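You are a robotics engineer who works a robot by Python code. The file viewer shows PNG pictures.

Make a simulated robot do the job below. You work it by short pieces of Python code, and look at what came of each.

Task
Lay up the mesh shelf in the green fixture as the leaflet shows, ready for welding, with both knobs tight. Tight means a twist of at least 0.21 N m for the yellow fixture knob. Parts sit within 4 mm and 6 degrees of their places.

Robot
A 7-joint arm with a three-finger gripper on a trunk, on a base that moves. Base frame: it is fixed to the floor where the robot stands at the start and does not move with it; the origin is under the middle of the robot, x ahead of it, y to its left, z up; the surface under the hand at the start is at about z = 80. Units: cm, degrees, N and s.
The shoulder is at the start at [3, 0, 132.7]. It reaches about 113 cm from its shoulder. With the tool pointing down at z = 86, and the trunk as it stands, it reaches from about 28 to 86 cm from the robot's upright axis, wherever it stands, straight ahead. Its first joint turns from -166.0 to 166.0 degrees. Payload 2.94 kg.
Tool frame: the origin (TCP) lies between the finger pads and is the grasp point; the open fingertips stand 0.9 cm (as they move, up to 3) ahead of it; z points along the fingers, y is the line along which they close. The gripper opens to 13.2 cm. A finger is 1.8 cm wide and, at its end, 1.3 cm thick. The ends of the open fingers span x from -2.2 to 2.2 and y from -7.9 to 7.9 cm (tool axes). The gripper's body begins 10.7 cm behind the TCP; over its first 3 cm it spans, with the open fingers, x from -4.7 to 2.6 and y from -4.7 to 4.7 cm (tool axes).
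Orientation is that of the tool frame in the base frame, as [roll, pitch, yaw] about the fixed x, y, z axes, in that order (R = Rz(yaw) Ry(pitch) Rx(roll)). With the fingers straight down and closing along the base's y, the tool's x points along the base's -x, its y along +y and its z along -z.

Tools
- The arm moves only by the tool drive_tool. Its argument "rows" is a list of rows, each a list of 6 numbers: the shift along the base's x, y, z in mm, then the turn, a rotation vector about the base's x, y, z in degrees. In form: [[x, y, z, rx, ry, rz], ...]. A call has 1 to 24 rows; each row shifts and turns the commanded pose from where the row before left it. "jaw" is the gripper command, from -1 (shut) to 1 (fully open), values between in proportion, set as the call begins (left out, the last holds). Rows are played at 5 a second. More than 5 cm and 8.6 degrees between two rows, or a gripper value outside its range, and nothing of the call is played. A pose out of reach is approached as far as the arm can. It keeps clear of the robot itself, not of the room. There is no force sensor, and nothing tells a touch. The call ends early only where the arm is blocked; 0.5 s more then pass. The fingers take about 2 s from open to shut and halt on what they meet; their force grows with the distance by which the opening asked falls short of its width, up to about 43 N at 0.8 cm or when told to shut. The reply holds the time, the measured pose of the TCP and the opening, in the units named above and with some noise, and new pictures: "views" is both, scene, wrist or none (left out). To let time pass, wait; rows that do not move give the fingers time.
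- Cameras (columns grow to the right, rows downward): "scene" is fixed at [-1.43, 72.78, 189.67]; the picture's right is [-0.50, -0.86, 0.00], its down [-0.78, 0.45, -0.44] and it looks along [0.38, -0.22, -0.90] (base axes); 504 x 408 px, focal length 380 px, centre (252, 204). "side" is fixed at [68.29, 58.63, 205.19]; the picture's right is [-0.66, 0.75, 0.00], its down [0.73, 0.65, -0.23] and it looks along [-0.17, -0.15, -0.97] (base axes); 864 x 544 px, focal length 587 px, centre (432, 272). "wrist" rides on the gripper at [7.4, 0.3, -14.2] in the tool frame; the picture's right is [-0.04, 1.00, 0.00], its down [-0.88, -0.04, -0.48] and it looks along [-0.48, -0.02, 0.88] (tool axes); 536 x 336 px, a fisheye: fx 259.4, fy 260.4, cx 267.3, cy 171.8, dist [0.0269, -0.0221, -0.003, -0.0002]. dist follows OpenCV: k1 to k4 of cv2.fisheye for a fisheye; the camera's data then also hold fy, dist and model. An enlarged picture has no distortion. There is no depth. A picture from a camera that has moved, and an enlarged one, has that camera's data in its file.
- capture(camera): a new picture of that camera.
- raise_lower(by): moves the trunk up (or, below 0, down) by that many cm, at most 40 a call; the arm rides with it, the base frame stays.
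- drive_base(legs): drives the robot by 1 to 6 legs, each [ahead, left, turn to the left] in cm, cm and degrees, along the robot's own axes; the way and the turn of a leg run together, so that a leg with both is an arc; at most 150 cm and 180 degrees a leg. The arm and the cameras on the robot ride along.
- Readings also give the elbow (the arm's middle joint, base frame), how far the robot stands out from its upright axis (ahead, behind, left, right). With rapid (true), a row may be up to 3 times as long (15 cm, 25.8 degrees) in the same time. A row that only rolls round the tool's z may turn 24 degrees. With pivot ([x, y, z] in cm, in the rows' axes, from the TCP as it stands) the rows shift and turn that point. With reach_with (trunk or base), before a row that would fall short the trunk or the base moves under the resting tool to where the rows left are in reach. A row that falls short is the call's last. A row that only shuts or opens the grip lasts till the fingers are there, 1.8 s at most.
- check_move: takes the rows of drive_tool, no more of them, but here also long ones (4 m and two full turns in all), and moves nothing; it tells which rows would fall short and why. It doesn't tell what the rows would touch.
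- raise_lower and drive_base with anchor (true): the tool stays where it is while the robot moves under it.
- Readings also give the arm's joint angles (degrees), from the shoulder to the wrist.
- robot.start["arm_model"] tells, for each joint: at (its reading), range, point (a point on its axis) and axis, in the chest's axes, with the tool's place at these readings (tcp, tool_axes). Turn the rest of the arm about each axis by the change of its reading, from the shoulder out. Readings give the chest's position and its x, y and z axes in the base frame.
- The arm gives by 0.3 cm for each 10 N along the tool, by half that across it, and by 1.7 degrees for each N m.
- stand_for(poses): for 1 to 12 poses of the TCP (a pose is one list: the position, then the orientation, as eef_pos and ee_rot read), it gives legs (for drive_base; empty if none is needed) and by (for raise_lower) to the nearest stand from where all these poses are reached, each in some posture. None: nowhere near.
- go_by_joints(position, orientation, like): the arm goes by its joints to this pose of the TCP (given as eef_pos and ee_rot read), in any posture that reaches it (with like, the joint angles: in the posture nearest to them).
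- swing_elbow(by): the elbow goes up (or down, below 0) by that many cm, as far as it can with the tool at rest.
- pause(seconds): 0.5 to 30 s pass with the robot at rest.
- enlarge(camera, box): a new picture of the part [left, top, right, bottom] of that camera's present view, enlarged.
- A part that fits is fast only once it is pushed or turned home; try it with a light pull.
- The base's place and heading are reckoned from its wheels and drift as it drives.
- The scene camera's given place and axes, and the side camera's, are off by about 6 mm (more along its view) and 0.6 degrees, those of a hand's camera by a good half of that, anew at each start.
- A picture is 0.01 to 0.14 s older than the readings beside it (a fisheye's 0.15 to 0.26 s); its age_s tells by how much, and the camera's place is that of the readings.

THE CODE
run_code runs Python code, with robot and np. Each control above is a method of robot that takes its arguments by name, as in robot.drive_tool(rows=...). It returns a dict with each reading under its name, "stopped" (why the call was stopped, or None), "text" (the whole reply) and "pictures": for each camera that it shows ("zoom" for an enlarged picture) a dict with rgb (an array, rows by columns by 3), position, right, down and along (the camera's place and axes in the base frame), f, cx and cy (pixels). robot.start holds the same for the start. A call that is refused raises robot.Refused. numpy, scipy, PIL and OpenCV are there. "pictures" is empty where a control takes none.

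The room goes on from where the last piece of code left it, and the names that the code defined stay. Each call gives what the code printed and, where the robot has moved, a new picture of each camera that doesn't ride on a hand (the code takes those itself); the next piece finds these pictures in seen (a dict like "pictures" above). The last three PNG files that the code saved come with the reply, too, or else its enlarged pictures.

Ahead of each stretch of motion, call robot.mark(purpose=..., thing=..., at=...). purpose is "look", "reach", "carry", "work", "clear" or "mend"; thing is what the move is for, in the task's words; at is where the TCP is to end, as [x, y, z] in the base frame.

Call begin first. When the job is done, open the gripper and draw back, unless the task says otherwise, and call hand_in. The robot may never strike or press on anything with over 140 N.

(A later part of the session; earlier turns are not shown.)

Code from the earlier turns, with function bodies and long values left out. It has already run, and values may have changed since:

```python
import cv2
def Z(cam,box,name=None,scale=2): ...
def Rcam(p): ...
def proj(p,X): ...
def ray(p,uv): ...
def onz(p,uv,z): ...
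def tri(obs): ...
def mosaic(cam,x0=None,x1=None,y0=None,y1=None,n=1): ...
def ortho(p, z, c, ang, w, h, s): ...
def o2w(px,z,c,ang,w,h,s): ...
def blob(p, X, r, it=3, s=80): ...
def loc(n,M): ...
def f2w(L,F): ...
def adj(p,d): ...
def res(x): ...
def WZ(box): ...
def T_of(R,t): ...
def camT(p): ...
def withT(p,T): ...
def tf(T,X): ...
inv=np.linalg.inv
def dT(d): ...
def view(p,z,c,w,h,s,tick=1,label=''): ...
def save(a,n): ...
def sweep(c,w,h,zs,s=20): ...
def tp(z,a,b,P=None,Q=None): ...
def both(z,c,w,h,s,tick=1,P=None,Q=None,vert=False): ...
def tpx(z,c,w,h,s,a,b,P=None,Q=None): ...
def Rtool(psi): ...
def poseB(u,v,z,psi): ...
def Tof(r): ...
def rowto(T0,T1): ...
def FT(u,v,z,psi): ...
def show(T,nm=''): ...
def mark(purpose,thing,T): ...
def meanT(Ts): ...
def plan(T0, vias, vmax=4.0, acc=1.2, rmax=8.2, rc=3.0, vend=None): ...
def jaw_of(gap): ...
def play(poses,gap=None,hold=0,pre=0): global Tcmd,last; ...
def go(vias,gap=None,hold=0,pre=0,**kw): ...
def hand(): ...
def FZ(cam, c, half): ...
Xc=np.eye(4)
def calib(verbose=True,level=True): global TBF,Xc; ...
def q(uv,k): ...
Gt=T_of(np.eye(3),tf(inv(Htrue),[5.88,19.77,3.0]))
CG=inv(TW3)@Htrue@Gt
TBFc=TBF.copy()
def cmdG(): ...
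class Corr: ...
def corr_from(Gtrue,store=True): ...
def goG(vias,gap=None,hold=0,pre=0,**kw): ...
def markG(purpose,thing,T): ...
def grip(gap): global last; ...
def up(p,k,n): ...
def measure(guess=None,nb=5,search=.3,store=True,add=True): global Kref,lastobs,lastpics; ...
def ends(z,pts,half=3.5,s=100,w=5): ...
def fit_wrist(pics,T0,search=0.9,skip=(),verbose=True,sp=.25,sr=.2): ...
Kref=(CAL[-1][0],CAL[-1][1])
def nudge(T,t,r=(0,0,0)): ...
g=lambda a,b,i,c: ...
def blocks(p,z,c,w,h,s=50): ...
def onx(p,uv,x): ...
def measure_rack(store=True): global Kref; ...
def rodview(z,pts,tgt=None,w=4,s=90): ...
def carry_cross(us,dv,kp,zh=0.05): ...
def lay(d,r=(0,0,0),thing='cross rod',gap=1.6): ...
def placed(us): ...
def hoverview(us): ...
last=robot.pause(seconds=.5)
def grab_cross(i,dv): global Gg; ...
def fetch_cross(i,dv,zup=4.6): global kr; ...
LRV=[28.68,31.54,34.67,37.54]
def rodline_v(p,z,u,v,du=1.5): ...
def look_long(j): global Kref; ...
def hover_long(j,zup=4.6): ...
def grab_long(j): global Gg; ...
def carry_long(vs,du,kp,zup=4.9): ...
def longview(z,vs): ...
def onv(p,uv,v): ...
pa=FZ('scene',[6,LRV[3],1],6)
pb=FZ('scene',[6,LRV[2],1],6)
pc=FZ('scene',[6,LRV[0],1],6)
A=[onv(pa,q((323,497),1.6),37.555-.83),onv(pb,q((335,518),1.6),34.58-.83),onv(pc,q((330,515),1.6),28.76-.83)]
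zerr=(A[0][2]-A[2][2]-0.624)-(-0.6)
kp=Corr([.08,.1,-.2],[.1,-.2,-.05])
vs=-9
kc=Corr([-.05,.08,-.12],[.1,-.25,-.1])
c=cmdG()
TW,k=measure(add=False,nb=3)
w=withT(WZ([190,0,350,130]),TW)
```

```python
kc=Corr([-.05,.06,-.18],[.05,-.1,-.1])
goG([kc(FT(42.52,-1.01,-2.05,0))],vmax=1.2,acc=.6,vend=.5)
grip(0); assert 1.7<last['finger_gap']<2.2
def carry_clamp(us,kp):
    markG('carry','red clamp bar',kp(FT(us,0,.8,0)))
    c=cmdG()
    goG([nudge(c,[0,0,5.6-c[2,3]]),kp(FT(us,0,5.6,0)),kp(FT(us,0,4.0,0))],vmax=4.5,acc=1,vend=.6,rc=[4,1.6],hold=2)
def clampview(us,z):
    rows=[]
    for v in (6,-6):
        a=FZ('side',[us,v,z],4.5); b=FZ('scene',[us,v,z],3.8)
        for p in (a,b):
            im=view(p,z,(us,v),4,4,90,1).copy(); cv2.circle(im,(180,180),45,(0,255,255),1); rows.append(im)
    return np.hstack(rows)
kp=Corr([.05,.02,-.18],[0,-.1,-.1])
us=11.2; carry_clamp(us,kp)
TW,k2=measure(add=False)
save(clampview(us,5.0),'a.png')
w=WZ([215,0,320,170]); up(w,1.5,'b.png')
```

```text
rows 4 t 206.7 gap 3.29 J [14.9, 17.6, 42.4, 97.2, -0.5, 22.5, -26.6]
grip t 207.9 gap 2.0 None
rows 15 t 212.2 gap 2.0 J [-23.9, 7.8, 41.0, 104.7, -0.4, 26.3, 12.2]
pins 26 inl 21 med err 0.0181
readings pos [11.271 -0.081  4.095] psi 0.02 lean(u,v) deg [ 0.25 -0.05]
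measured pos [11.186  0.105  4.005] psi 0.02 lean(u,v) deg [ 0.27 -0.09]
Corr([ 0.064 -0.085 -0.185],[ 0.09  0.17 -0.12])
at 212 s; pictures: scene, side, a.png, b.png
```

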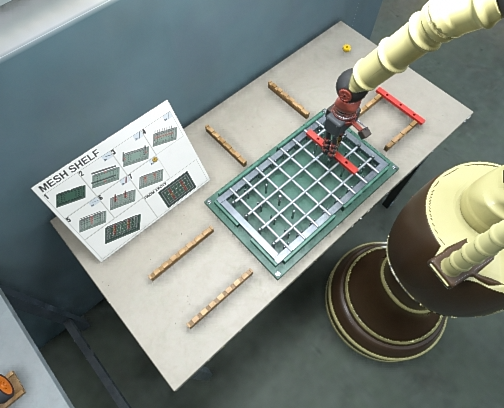

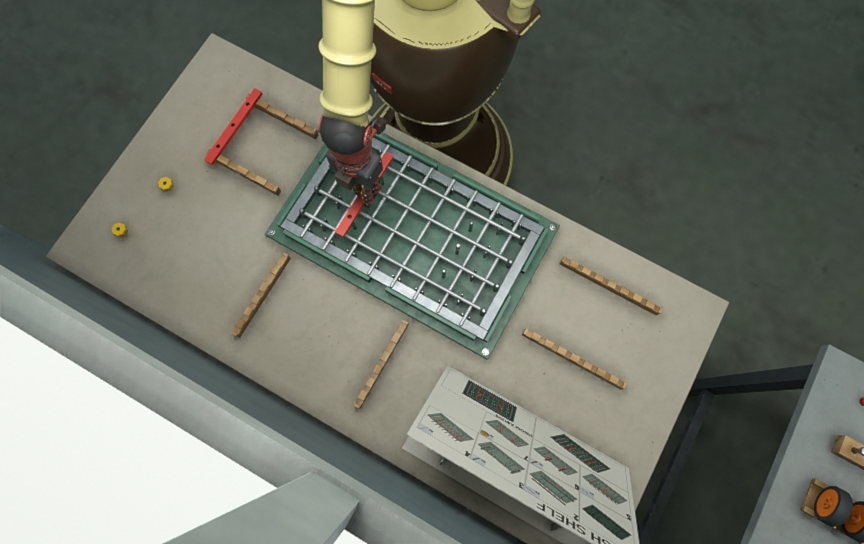

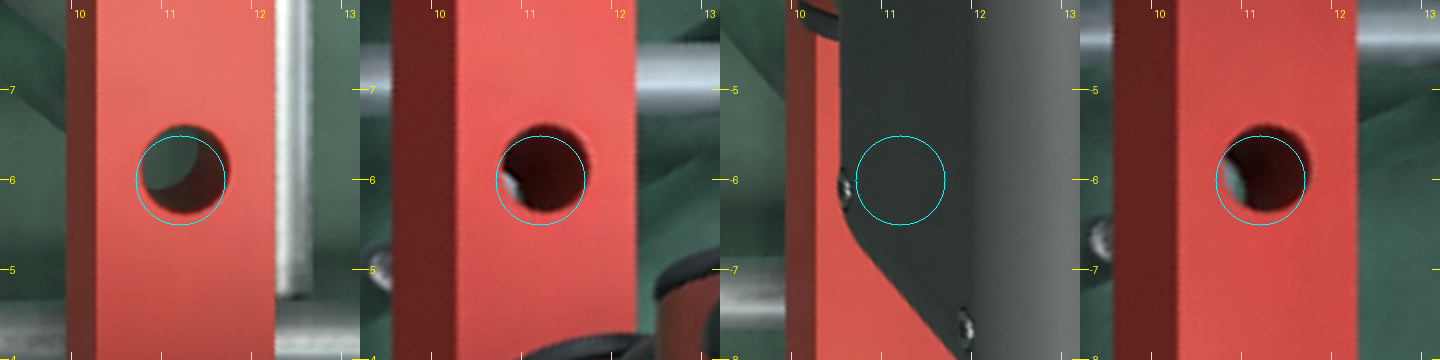

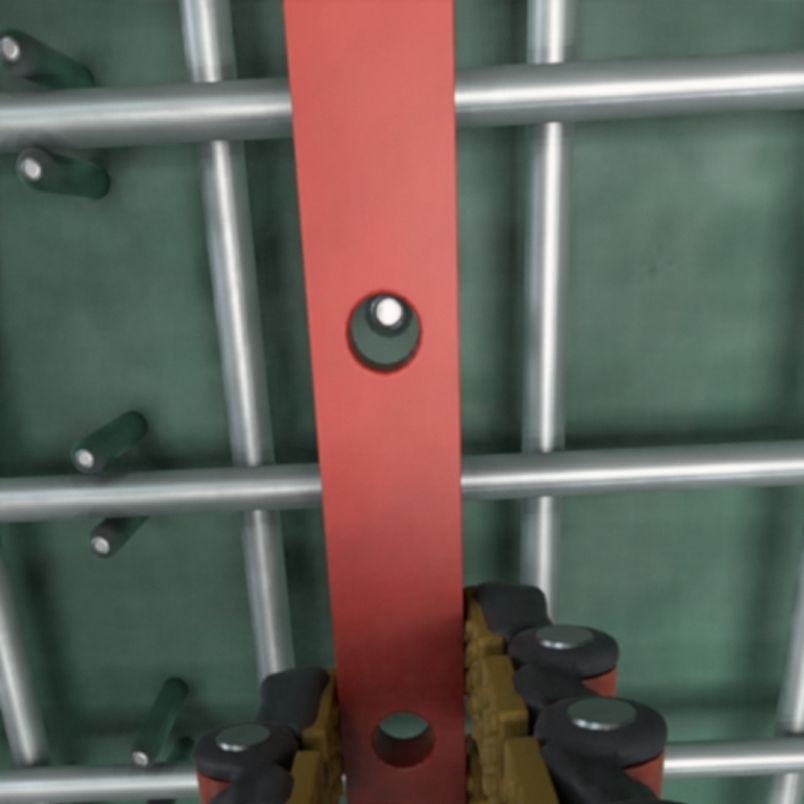

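```python
def steps(ds,r=(0,0,0),hold=0,gap=None):
    T0_=cmdG(); ps=[TBFc@nudge(T0_,d,r)@inv(Gt) for d in ds]; r_=play(ps,gap=gap,hold=hold); print('t',r_['time'],'gap',r_['finger_gap']); return r_
steps([[-.055,-.125,-.05],[-.055,-.125,-.3],[-.055,-.125,-.6],[-.055,-.125,-.9]],hold=1)
save(clampview(us,4.1),'a.png')
w=WZ([215,0,320,170]); up(w,1.5,'b.png')
```

```text
t 213.3 gap 2.0
at 213 s; pictures: scene, side, a.png, b.png
```

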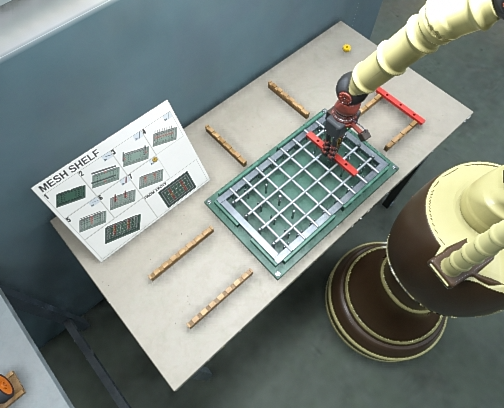

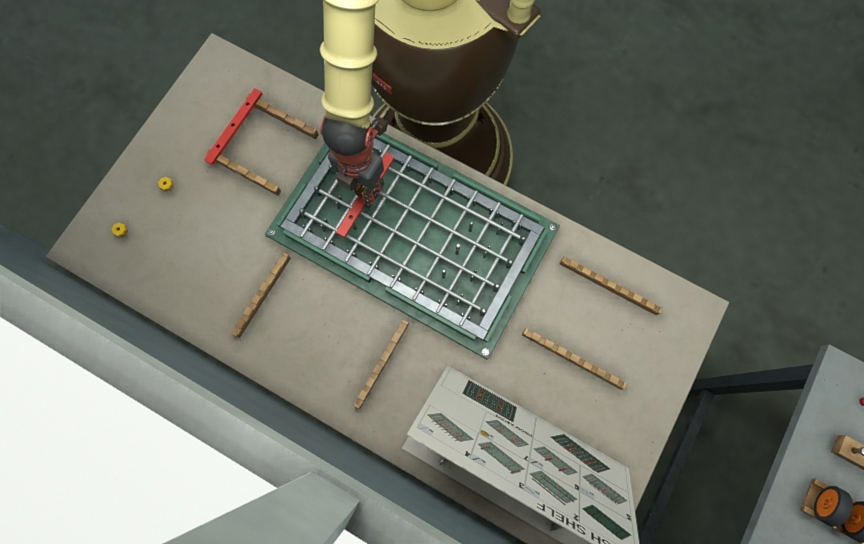

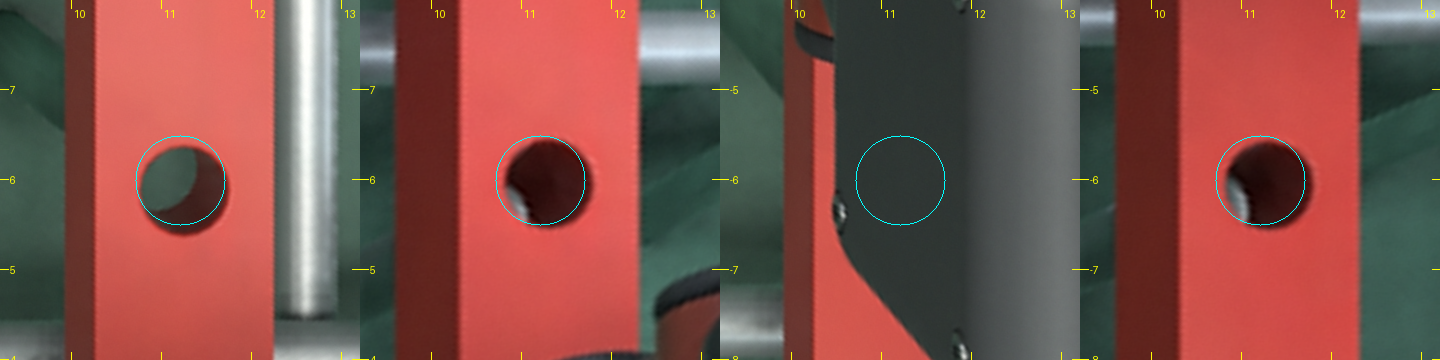

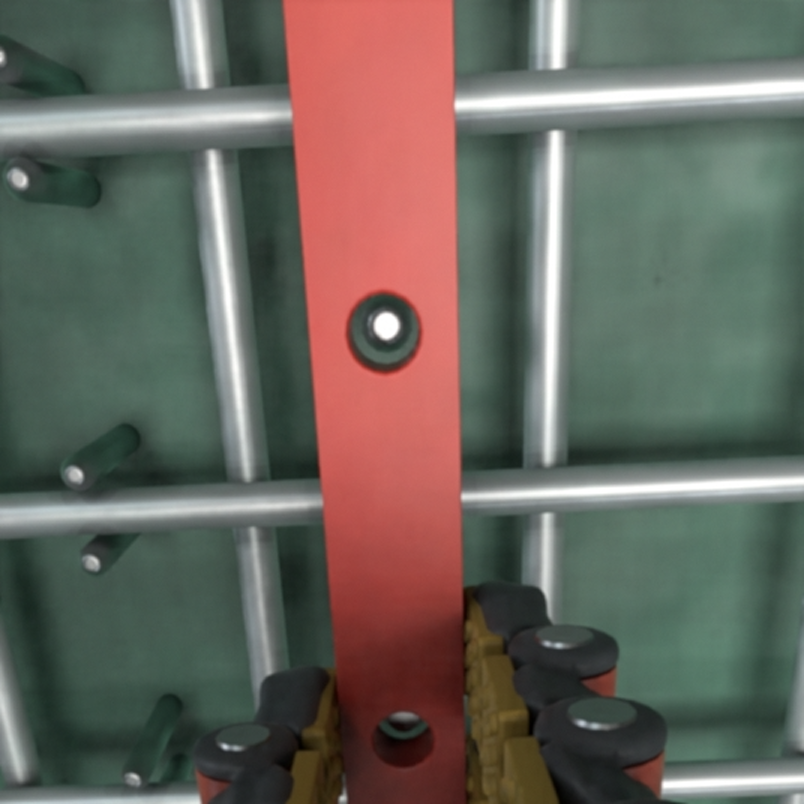

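```python
steps([[0,.05,-.3],[0,.05,-.8],[0,.05,-1.4],[0,.05,-2.0],[0,.05,-2.35]],hold=1)
save(clampview(us,1.76),'a.png')
w=WZ([215,0,320,170]); up(w,1.5,'b.png')
```

```text
t 214.7 gap 2.0
at 215 s; pictures: scene, side, a.png, b.png
```

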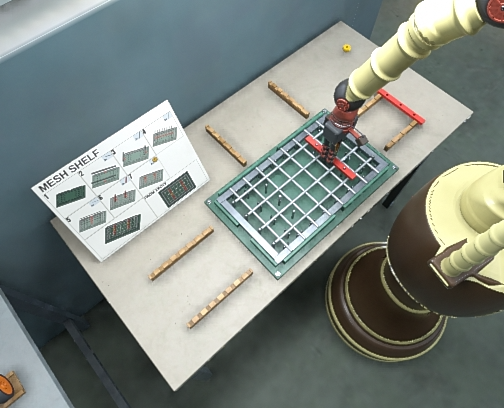

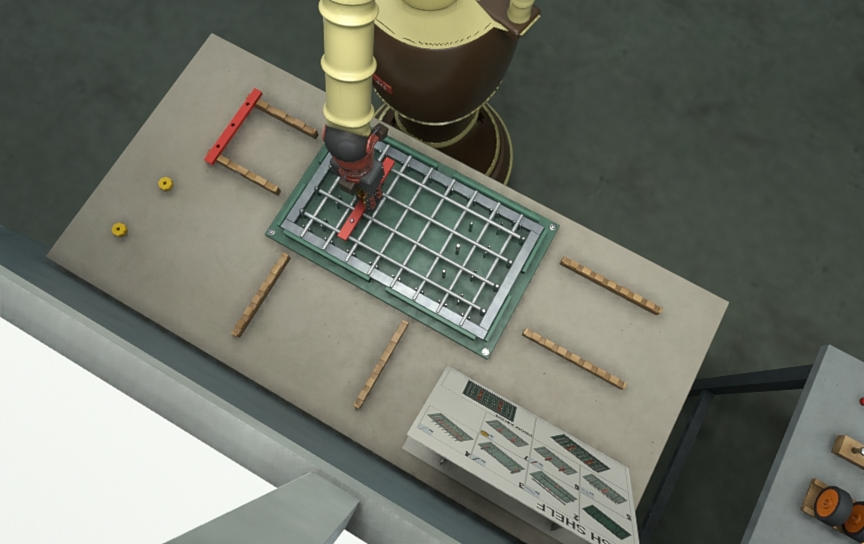

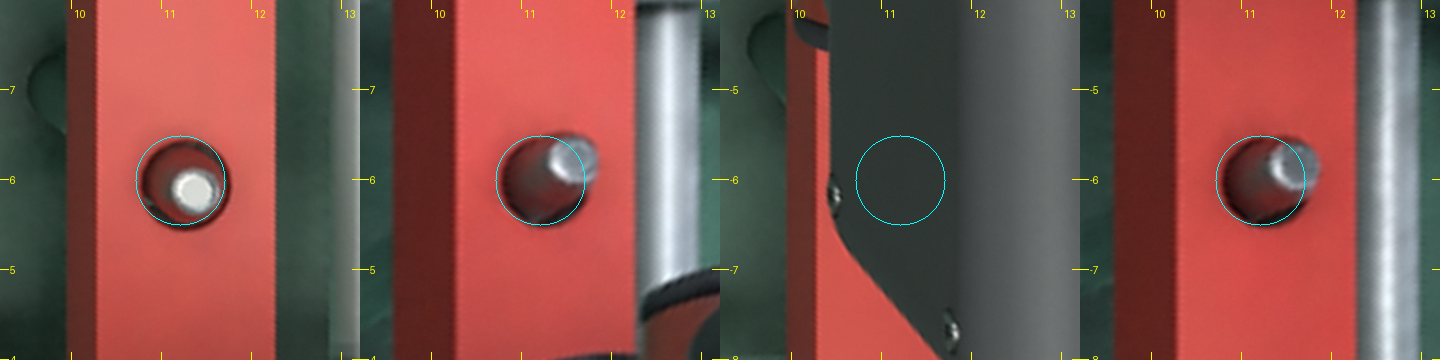

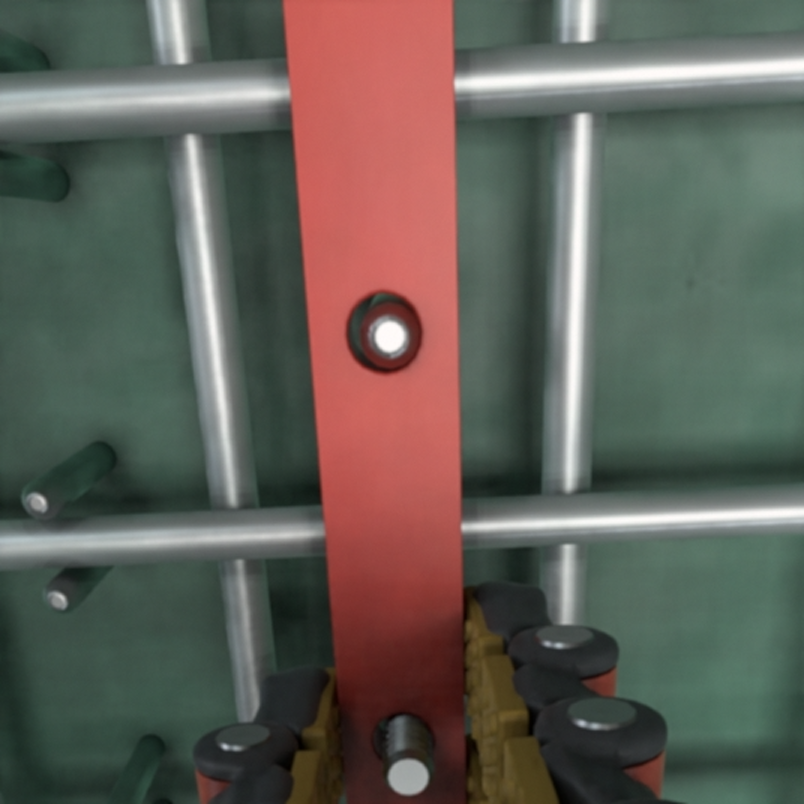

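```python
markG('clear','red clamp bar',nudge(cmdG(),[0,0,3])); grip(3.3)
kc=Corr([-.07,.07,-.17],[.05,-.1,-.1])
markG('reach','second red clamp bar',kc(FT(47.52,-1.01,-2.05,0)))
c=cmdG()
goG([nudge(c,[0,0,5.0-c[2,3]]),kc(FT(47.52,-1.01,5.0,0)),kc(FT(47.52,-1.01,-2.05,0))],vmax=4.5,acc=1.2,vend=.5,rc=[1.6,4])
grip(0); assert 1.7<last['finger_gap']<2.2
w=withT(WZ([215,0,320,170]),inv(CG))
save(np.hstack([ortho(w,-1.0,(3,0),0,12,4,80)]),'c.png')
kp=Corr([.05,-.12,-.13],[0,.05,-.1])
us=-11.2; carry_clamp(us,kp)
TW,k2=measure(add=False)
save(clampview(us,5.0),'a.png')
w=WZ([215,0,320,170]); up(w,1.5,'b.png')
```

```text
grip t 215.4 gap 3.35 None
rows 17 t 219.9 gap 3.35 J [19.9, 20.0, 41.1, 93.9, -0.2, 24.8, -31.8]
grip t 221.0 gap 1.97 None
rows 21 t 226.4 gap 1.97 J [-47.8, 17.7, 37.0, 92.1, -0.1, 33.2, 35.7]
pins 22 inl 19 med err 0.0071
readings pos [-11.181  -0.104   3.851] psi 0.06 lean(u,v) deg [0.24 0.02]
measured pos [-11.29    0.023   4.01 ] psi 0.04 lean(u,v) deg [ 0.18 -0.07]
Corr([ 0.14  -0.143 -0.14 ],[ 0.07  0.23 -0.14])
at 226 s; pictures: scene, side, c.png, a.png, b.png
```

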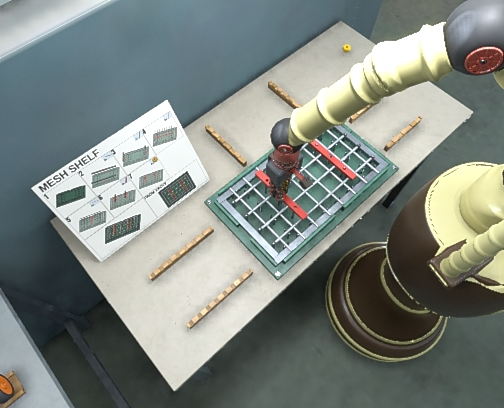

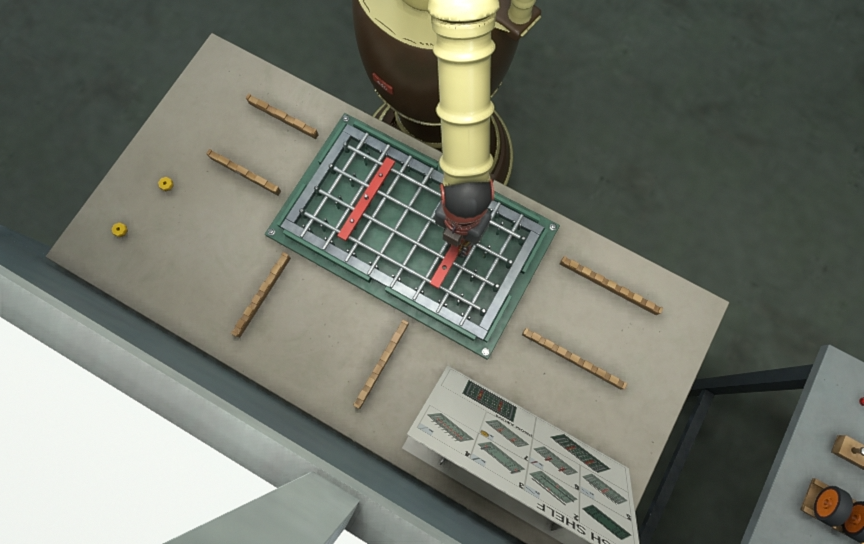

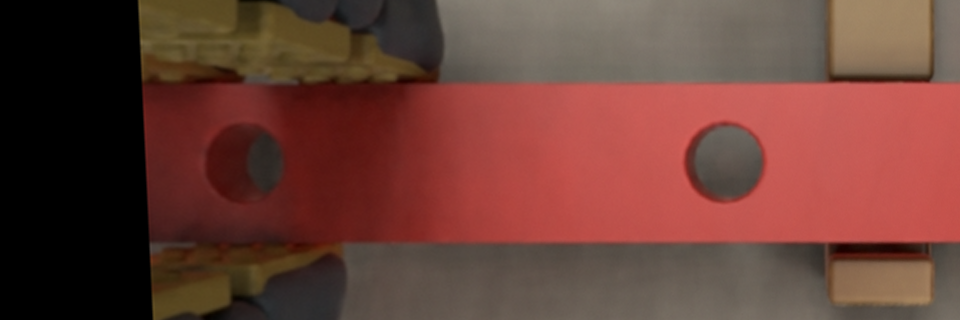

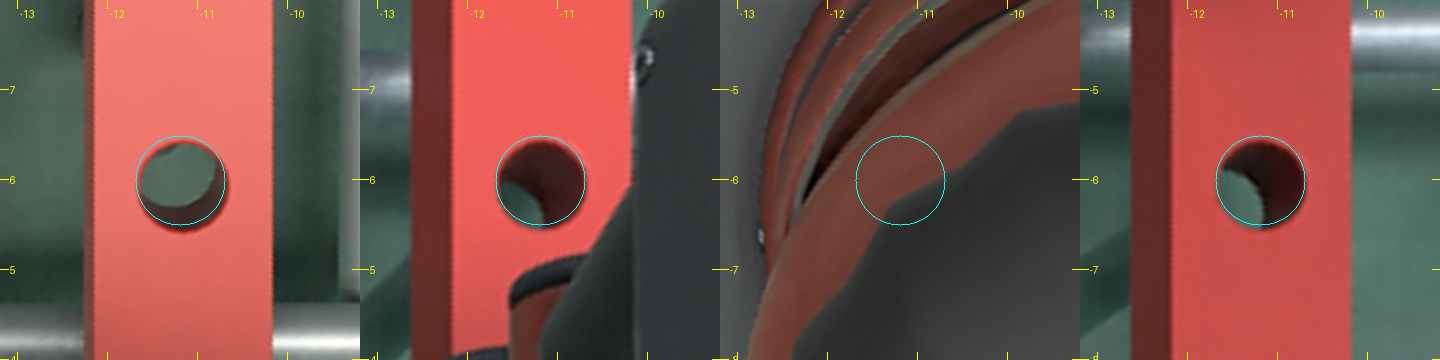

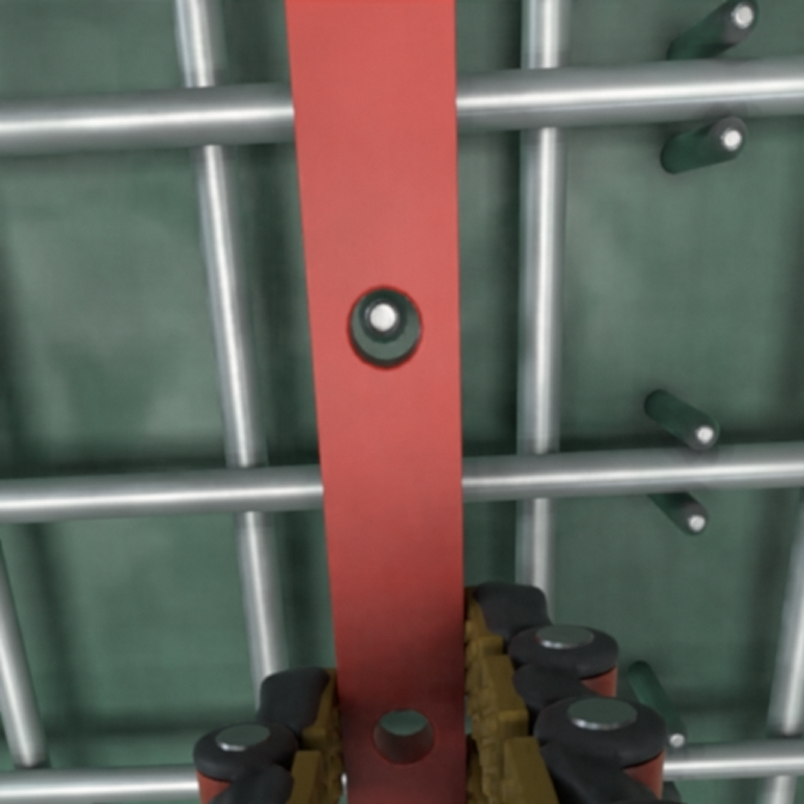

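```python
steps([[-.02,.055,-.1],[-.02,.055,-.35],[-.02,.055,-.65],[-.02,.055,-.95]],hold=1)
save(clampview(us,4.1),'a.png')
w=WZ([215,0,320,170]); up(w,1.2,'b.png')
```

```text
t 227.5 gap 1.97
at 228 s; pictures: scene, side, a.png, b.png
```

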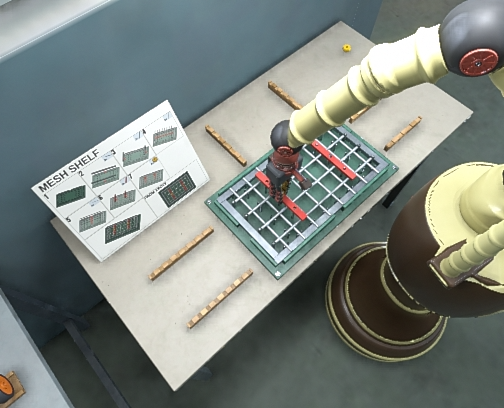

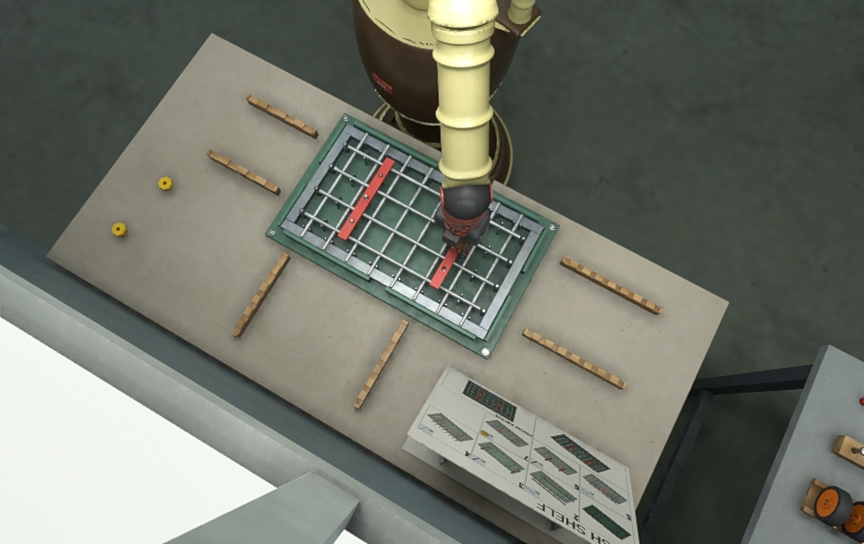

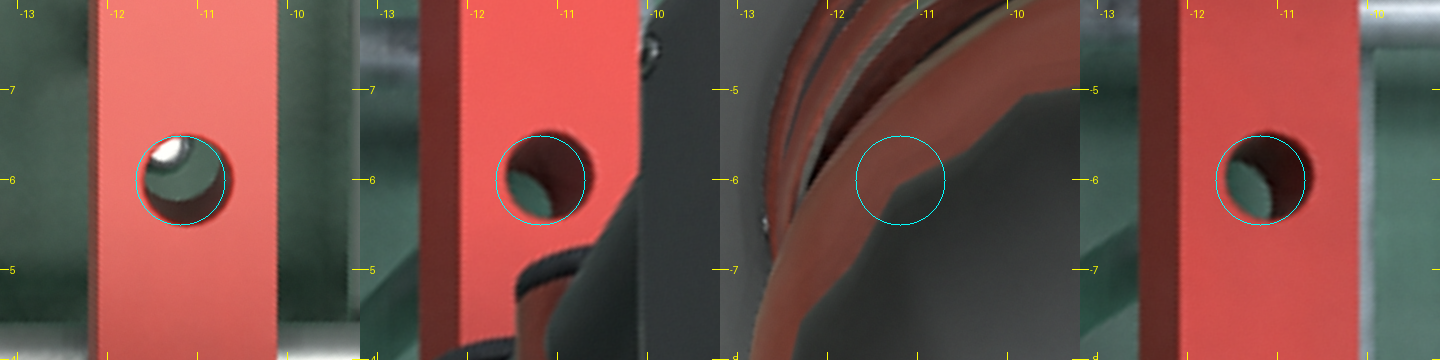

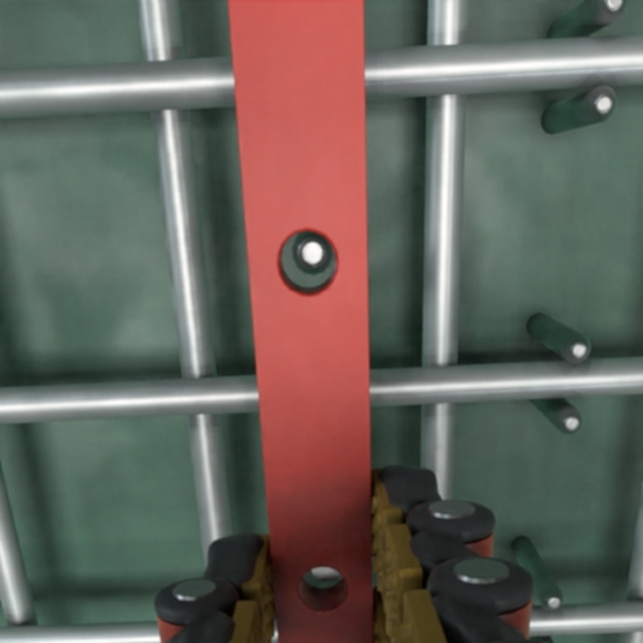

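```python
steps([[-.05,-.01,-.3],[-.05,-.01,-.8],[-.05,-.01,-1.4],[-.05,-.01,-2.0],[-.05,-.01,-2.38]],hold=1)
save(clampview(us,1.76),'a.png')
```

```text
t 229.1 gap 1.97
at 229 s; pictures: scene, side, a.png
```

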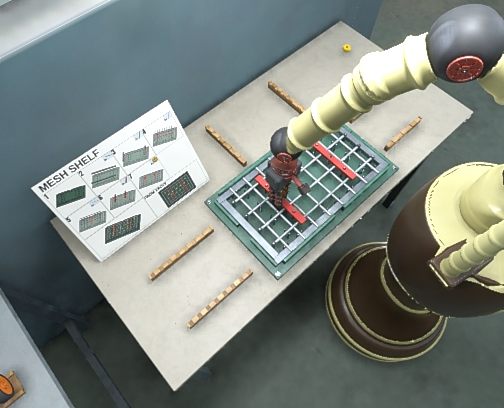

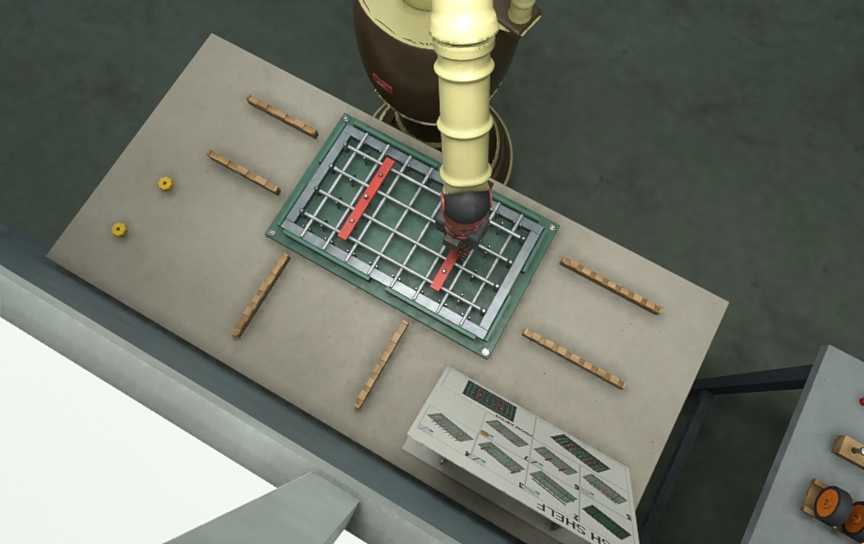

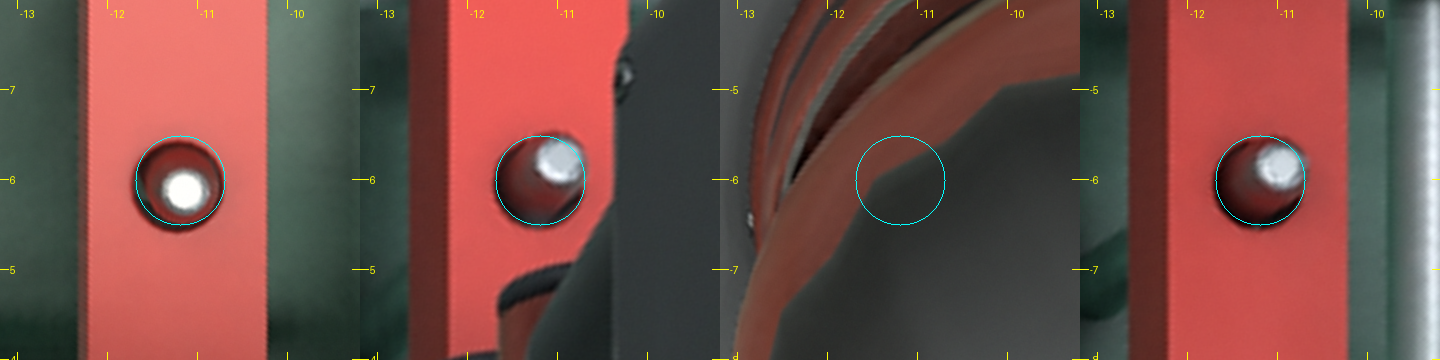

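```python
markG('clear','second red clamp bar',nudge(cmdG(),[0,0,3])); grip(4.2)
Gt=T_of(np.eye(3),[0,0,2.072])
KN=[(53.92,17.93,92),(56.57,31.83,96)]
kk=Corr([-.1,.12,-.12],[.1,-.15,0])
markG('reach','yellow fixture knob',kk(FT(KN[0][0],KN[0][1],-4.1,92)))
c=cmdG()
goG([nudge(c,[0,0,5.0-c[2,3]]),kk(FT(KN[0][0],KN[0][1],5.0,92)),kk(FT(KN[0][0],KN[0][1],-2.0,92))],vmax=4.8,acc=1.4,vend=.7,rc=[1.5,5],hold=2)
K,p=hand(); show(Kref[1]@inv(Kref[0]@Xc)@K@Xc@CG,'by readings')
def handview(z,w=7,s=110,box=[215,85,325,195]):
    p=withT(WZ(box),inv(CG)); im=view(p,z,(0,0),w,w,s,1).copy(); n=im.shape[0]//2
    cv2.line(im,(n-60,n),(n+60,n),(255,0,0),1); cv2.line(im,(n,n-60),(n,n+60),(255,0,0),1); return im,p
im,pw=handview(.84); save(im,'a.png')
c1=FZ('scene',[53.9,18,-1],6); s1=FZ('side',[53.9,18,-1],7); up(c1,2,'b.png'); up(s1,1.3,'c.png')
```

```text
grip t 230.1 gap 4.14 None
rows 21 t 235.5 gap 4.14 J [16.3, 43.7, 27.6, 64.4, 0.1, 43.8, -120.3]
by readings pos [53.648 18.249 -1.883] psi 91.88 lean(u,v) deg [ 0.04 -0.09]
at 235 s; pictures: scene, side, a.png, b.png, c.png
```

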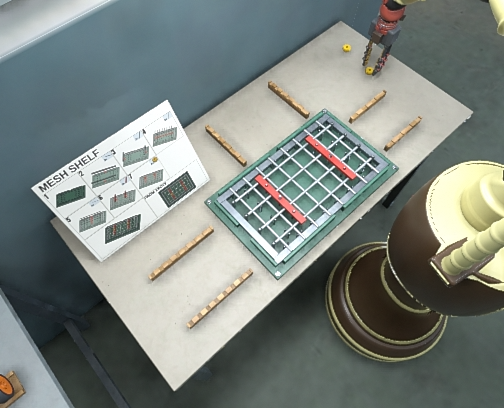

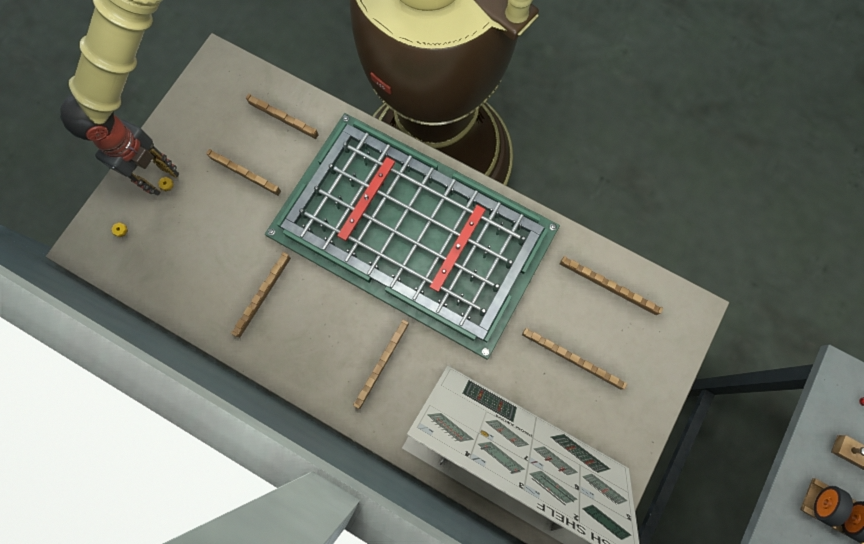

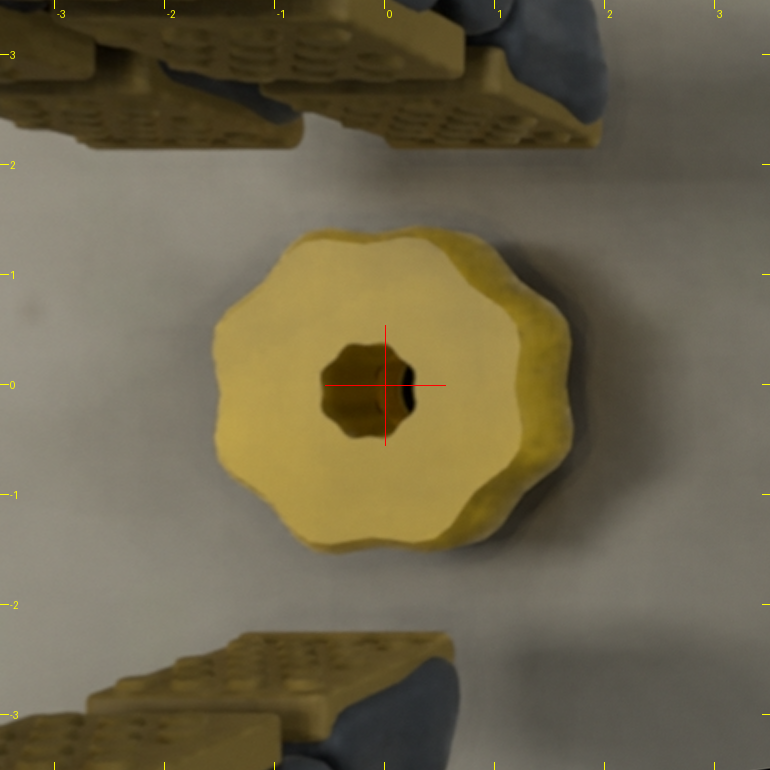

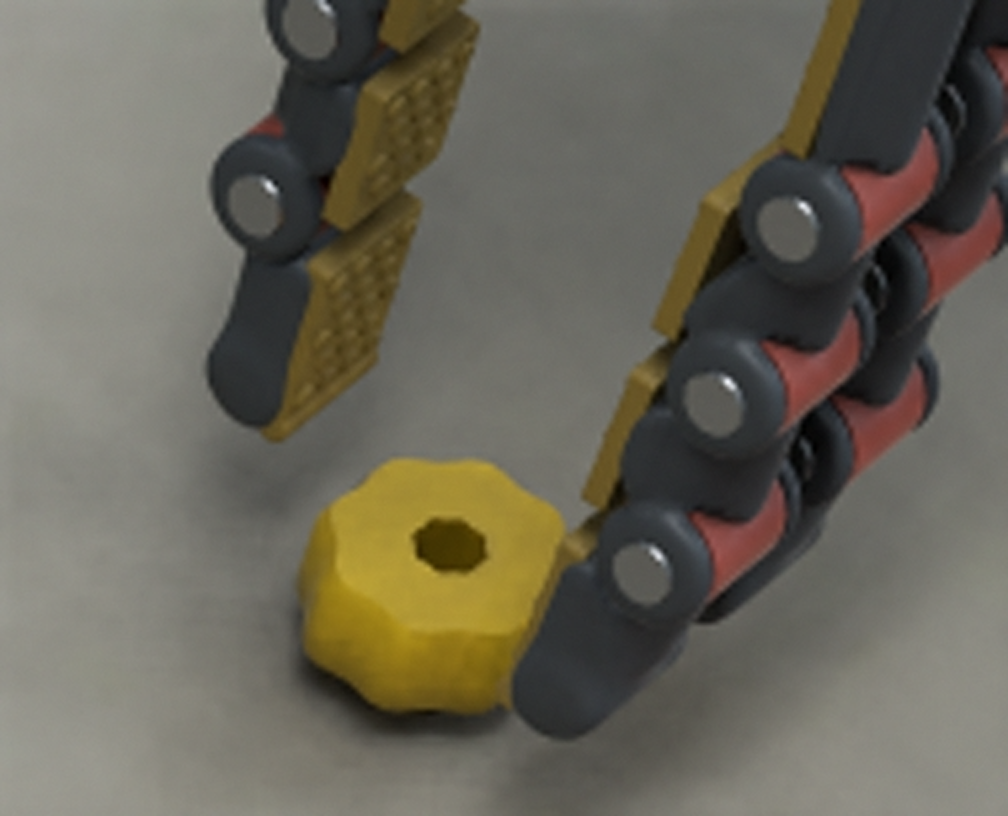

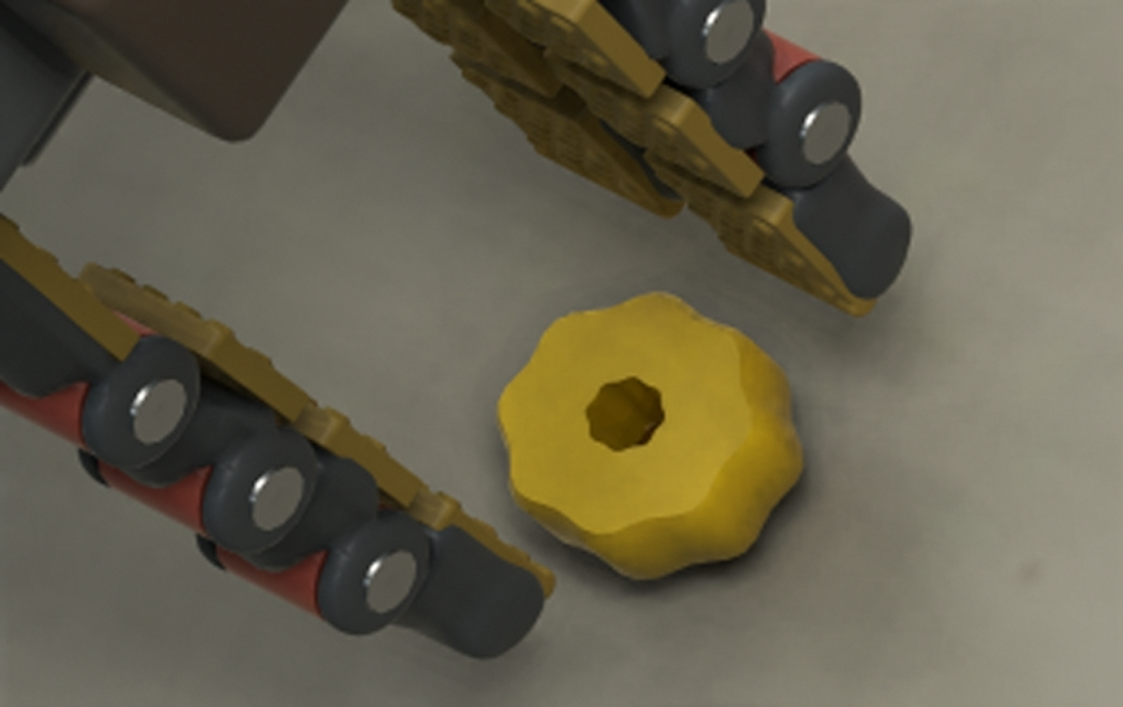

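```python
a,ea=tri([(s1,q((550,592),1.3)),(c1,q((275,441),2))]); b,eb=tri([(s1,q((862,315),1.3)),(c1,q((508,705),2))]); kn,ek=tri([(s1,q((625,413),1.3)),(c1,q((450,545),2))])
print(a,ea,b,eb,kn,ek)
Rg=Rtool(92)
Ga=a-Rg@np.array([-.9,-2.12,0.0]); Gb=b-Rg@np.array([-2.19,2.06,0.0]); print(Ga,Gb); Gm=(Ga+Gb)/2
print('knob in hand',Rg.T@(kn-Gm))
for z in(.7,.8,.9,1.0): print(z,onz(pw,proj(pw,[-.15,-.05,.84]),z))
```

```text
[53.089 20.164 -2.299] [0.049645719095282405, 0.04964571909529285] [52.027 15.645 -2.405] [0.05612109060111691, 0.056121090601127875] [53.902 17.925 -2.814] [0.019584957489221805, 0.019584957489248954]
[54.062 18.077 -2.299] [54.144 17.781 -2.405]
knob in hand [-0.201 -0.004  0.462]
0.7 [-0.091 -0.048  0.7  ]
0.8 [-0.133 -0.049  0.8  ]
0.9 [-0.175 -0.051  0.9  ]
1.0 [-0.218 -0.052  1.   ]
at 235 s; pictures: none, as the robot has not moved
```

```python
a,ea=tri([(s1,q((391,582),1.3)),(c1,q((255,202),2))]); b,eb=tri([(s1,q((827,133),1.3)),(c1,q((642,573),2))])
a2,ea2=tri([(s1,q((278,498),1.3)),(c1,q((311,22),2))]); b2,eb2=tri([(s1,q((729,32),1.3)),(c1,q((713,403),2))])
print(a,ea,b,eb,a2,ea2,b2,eb2)
Ga=a-Rg@np.array([-1.05,-3.33,-3.03]); Gb=b-Rg@np.array([-2.36,3.33,-2.94]); print(Ga,Gb); Gm=(Ga+Gb)/2
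print('knob in hand',Rg.T@(kn-Gm))
pw2=withT(WZ([180,85,360,265]),inv(CG)); up(pw2,2,'a.png')
```

```text
[52.749 21.247  0.822] [0.036989869485874786, 0.03698986948588618] [51.675 14.492  0.771] [0.03423254599849414, 0.0342325459984784] [52.725 21.301  3.46 ] [0.039850059463682336, 0.03985005946367442] [51.672 14.435  3.38 ] [0.028286769590091274, 0.02828676959008977]
[53.915 17.956 -2.208] [53.917 17.903 -2.169]
knob in hand [-0.014  0.003  0.626]
at 235 s; pictures: a.png
```

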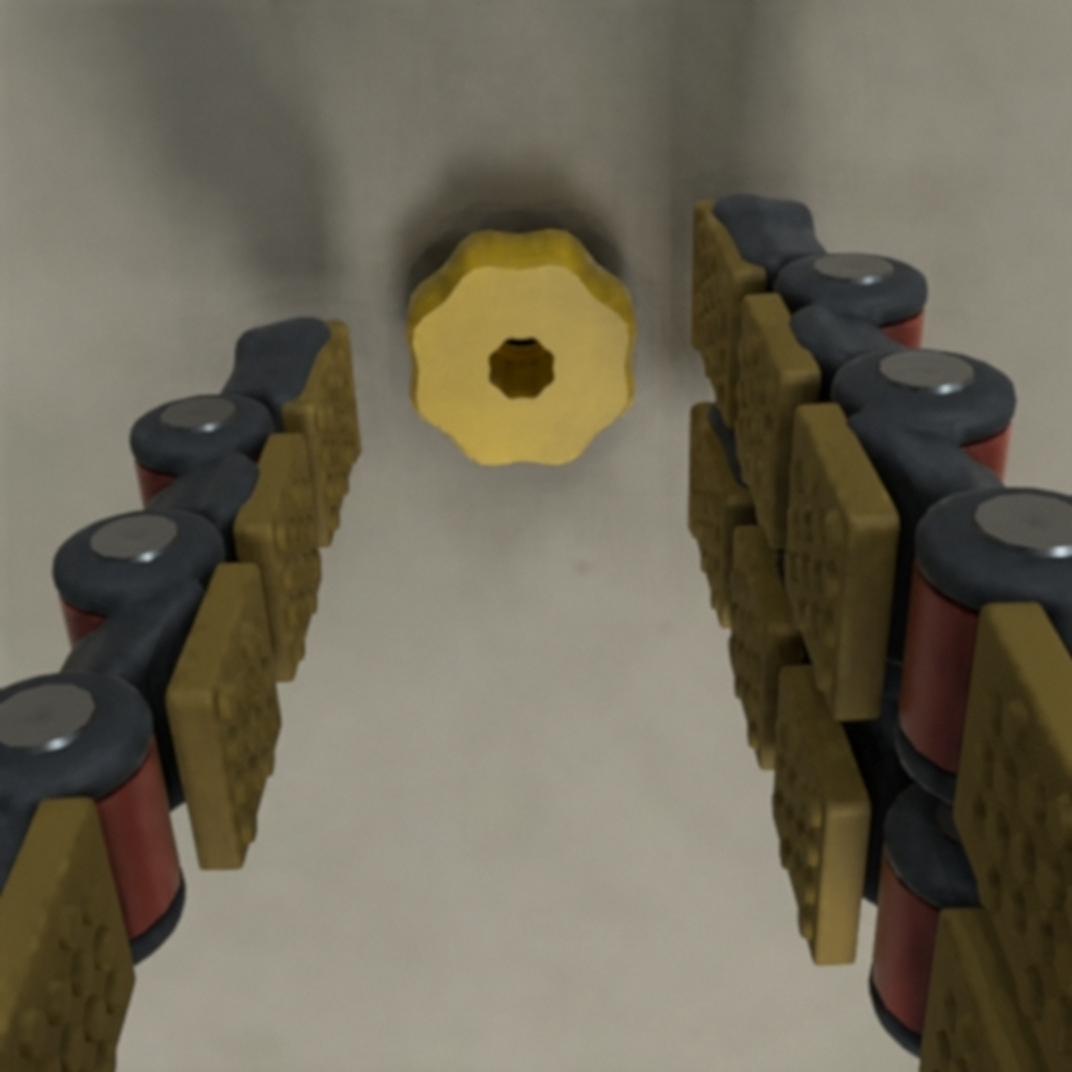

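```python
goG([nudge(cmdG(),[-.03,.02,-1.95])],vmax=1.2,acc=.6,vend=.5)
grip(0)
im,pw=handview(-1.33); save(im,'a.png')
c1=FZ('scene',[53.9,18,-2],5); s1=FZ('side',[53.9,18,-2],6); up(c1,2,'b.png'); up(s1,1.3,'c.png')
```

```text
rows 4 t 236.5 gap 4.14 J [16.3, 45.4, 27.9, 63.5, 0.1, 42.7, -120.3]
grip t 237.7 gap 2.85 None
at 238 s; pictures: scene, side, a.png, b.png, c.png
```

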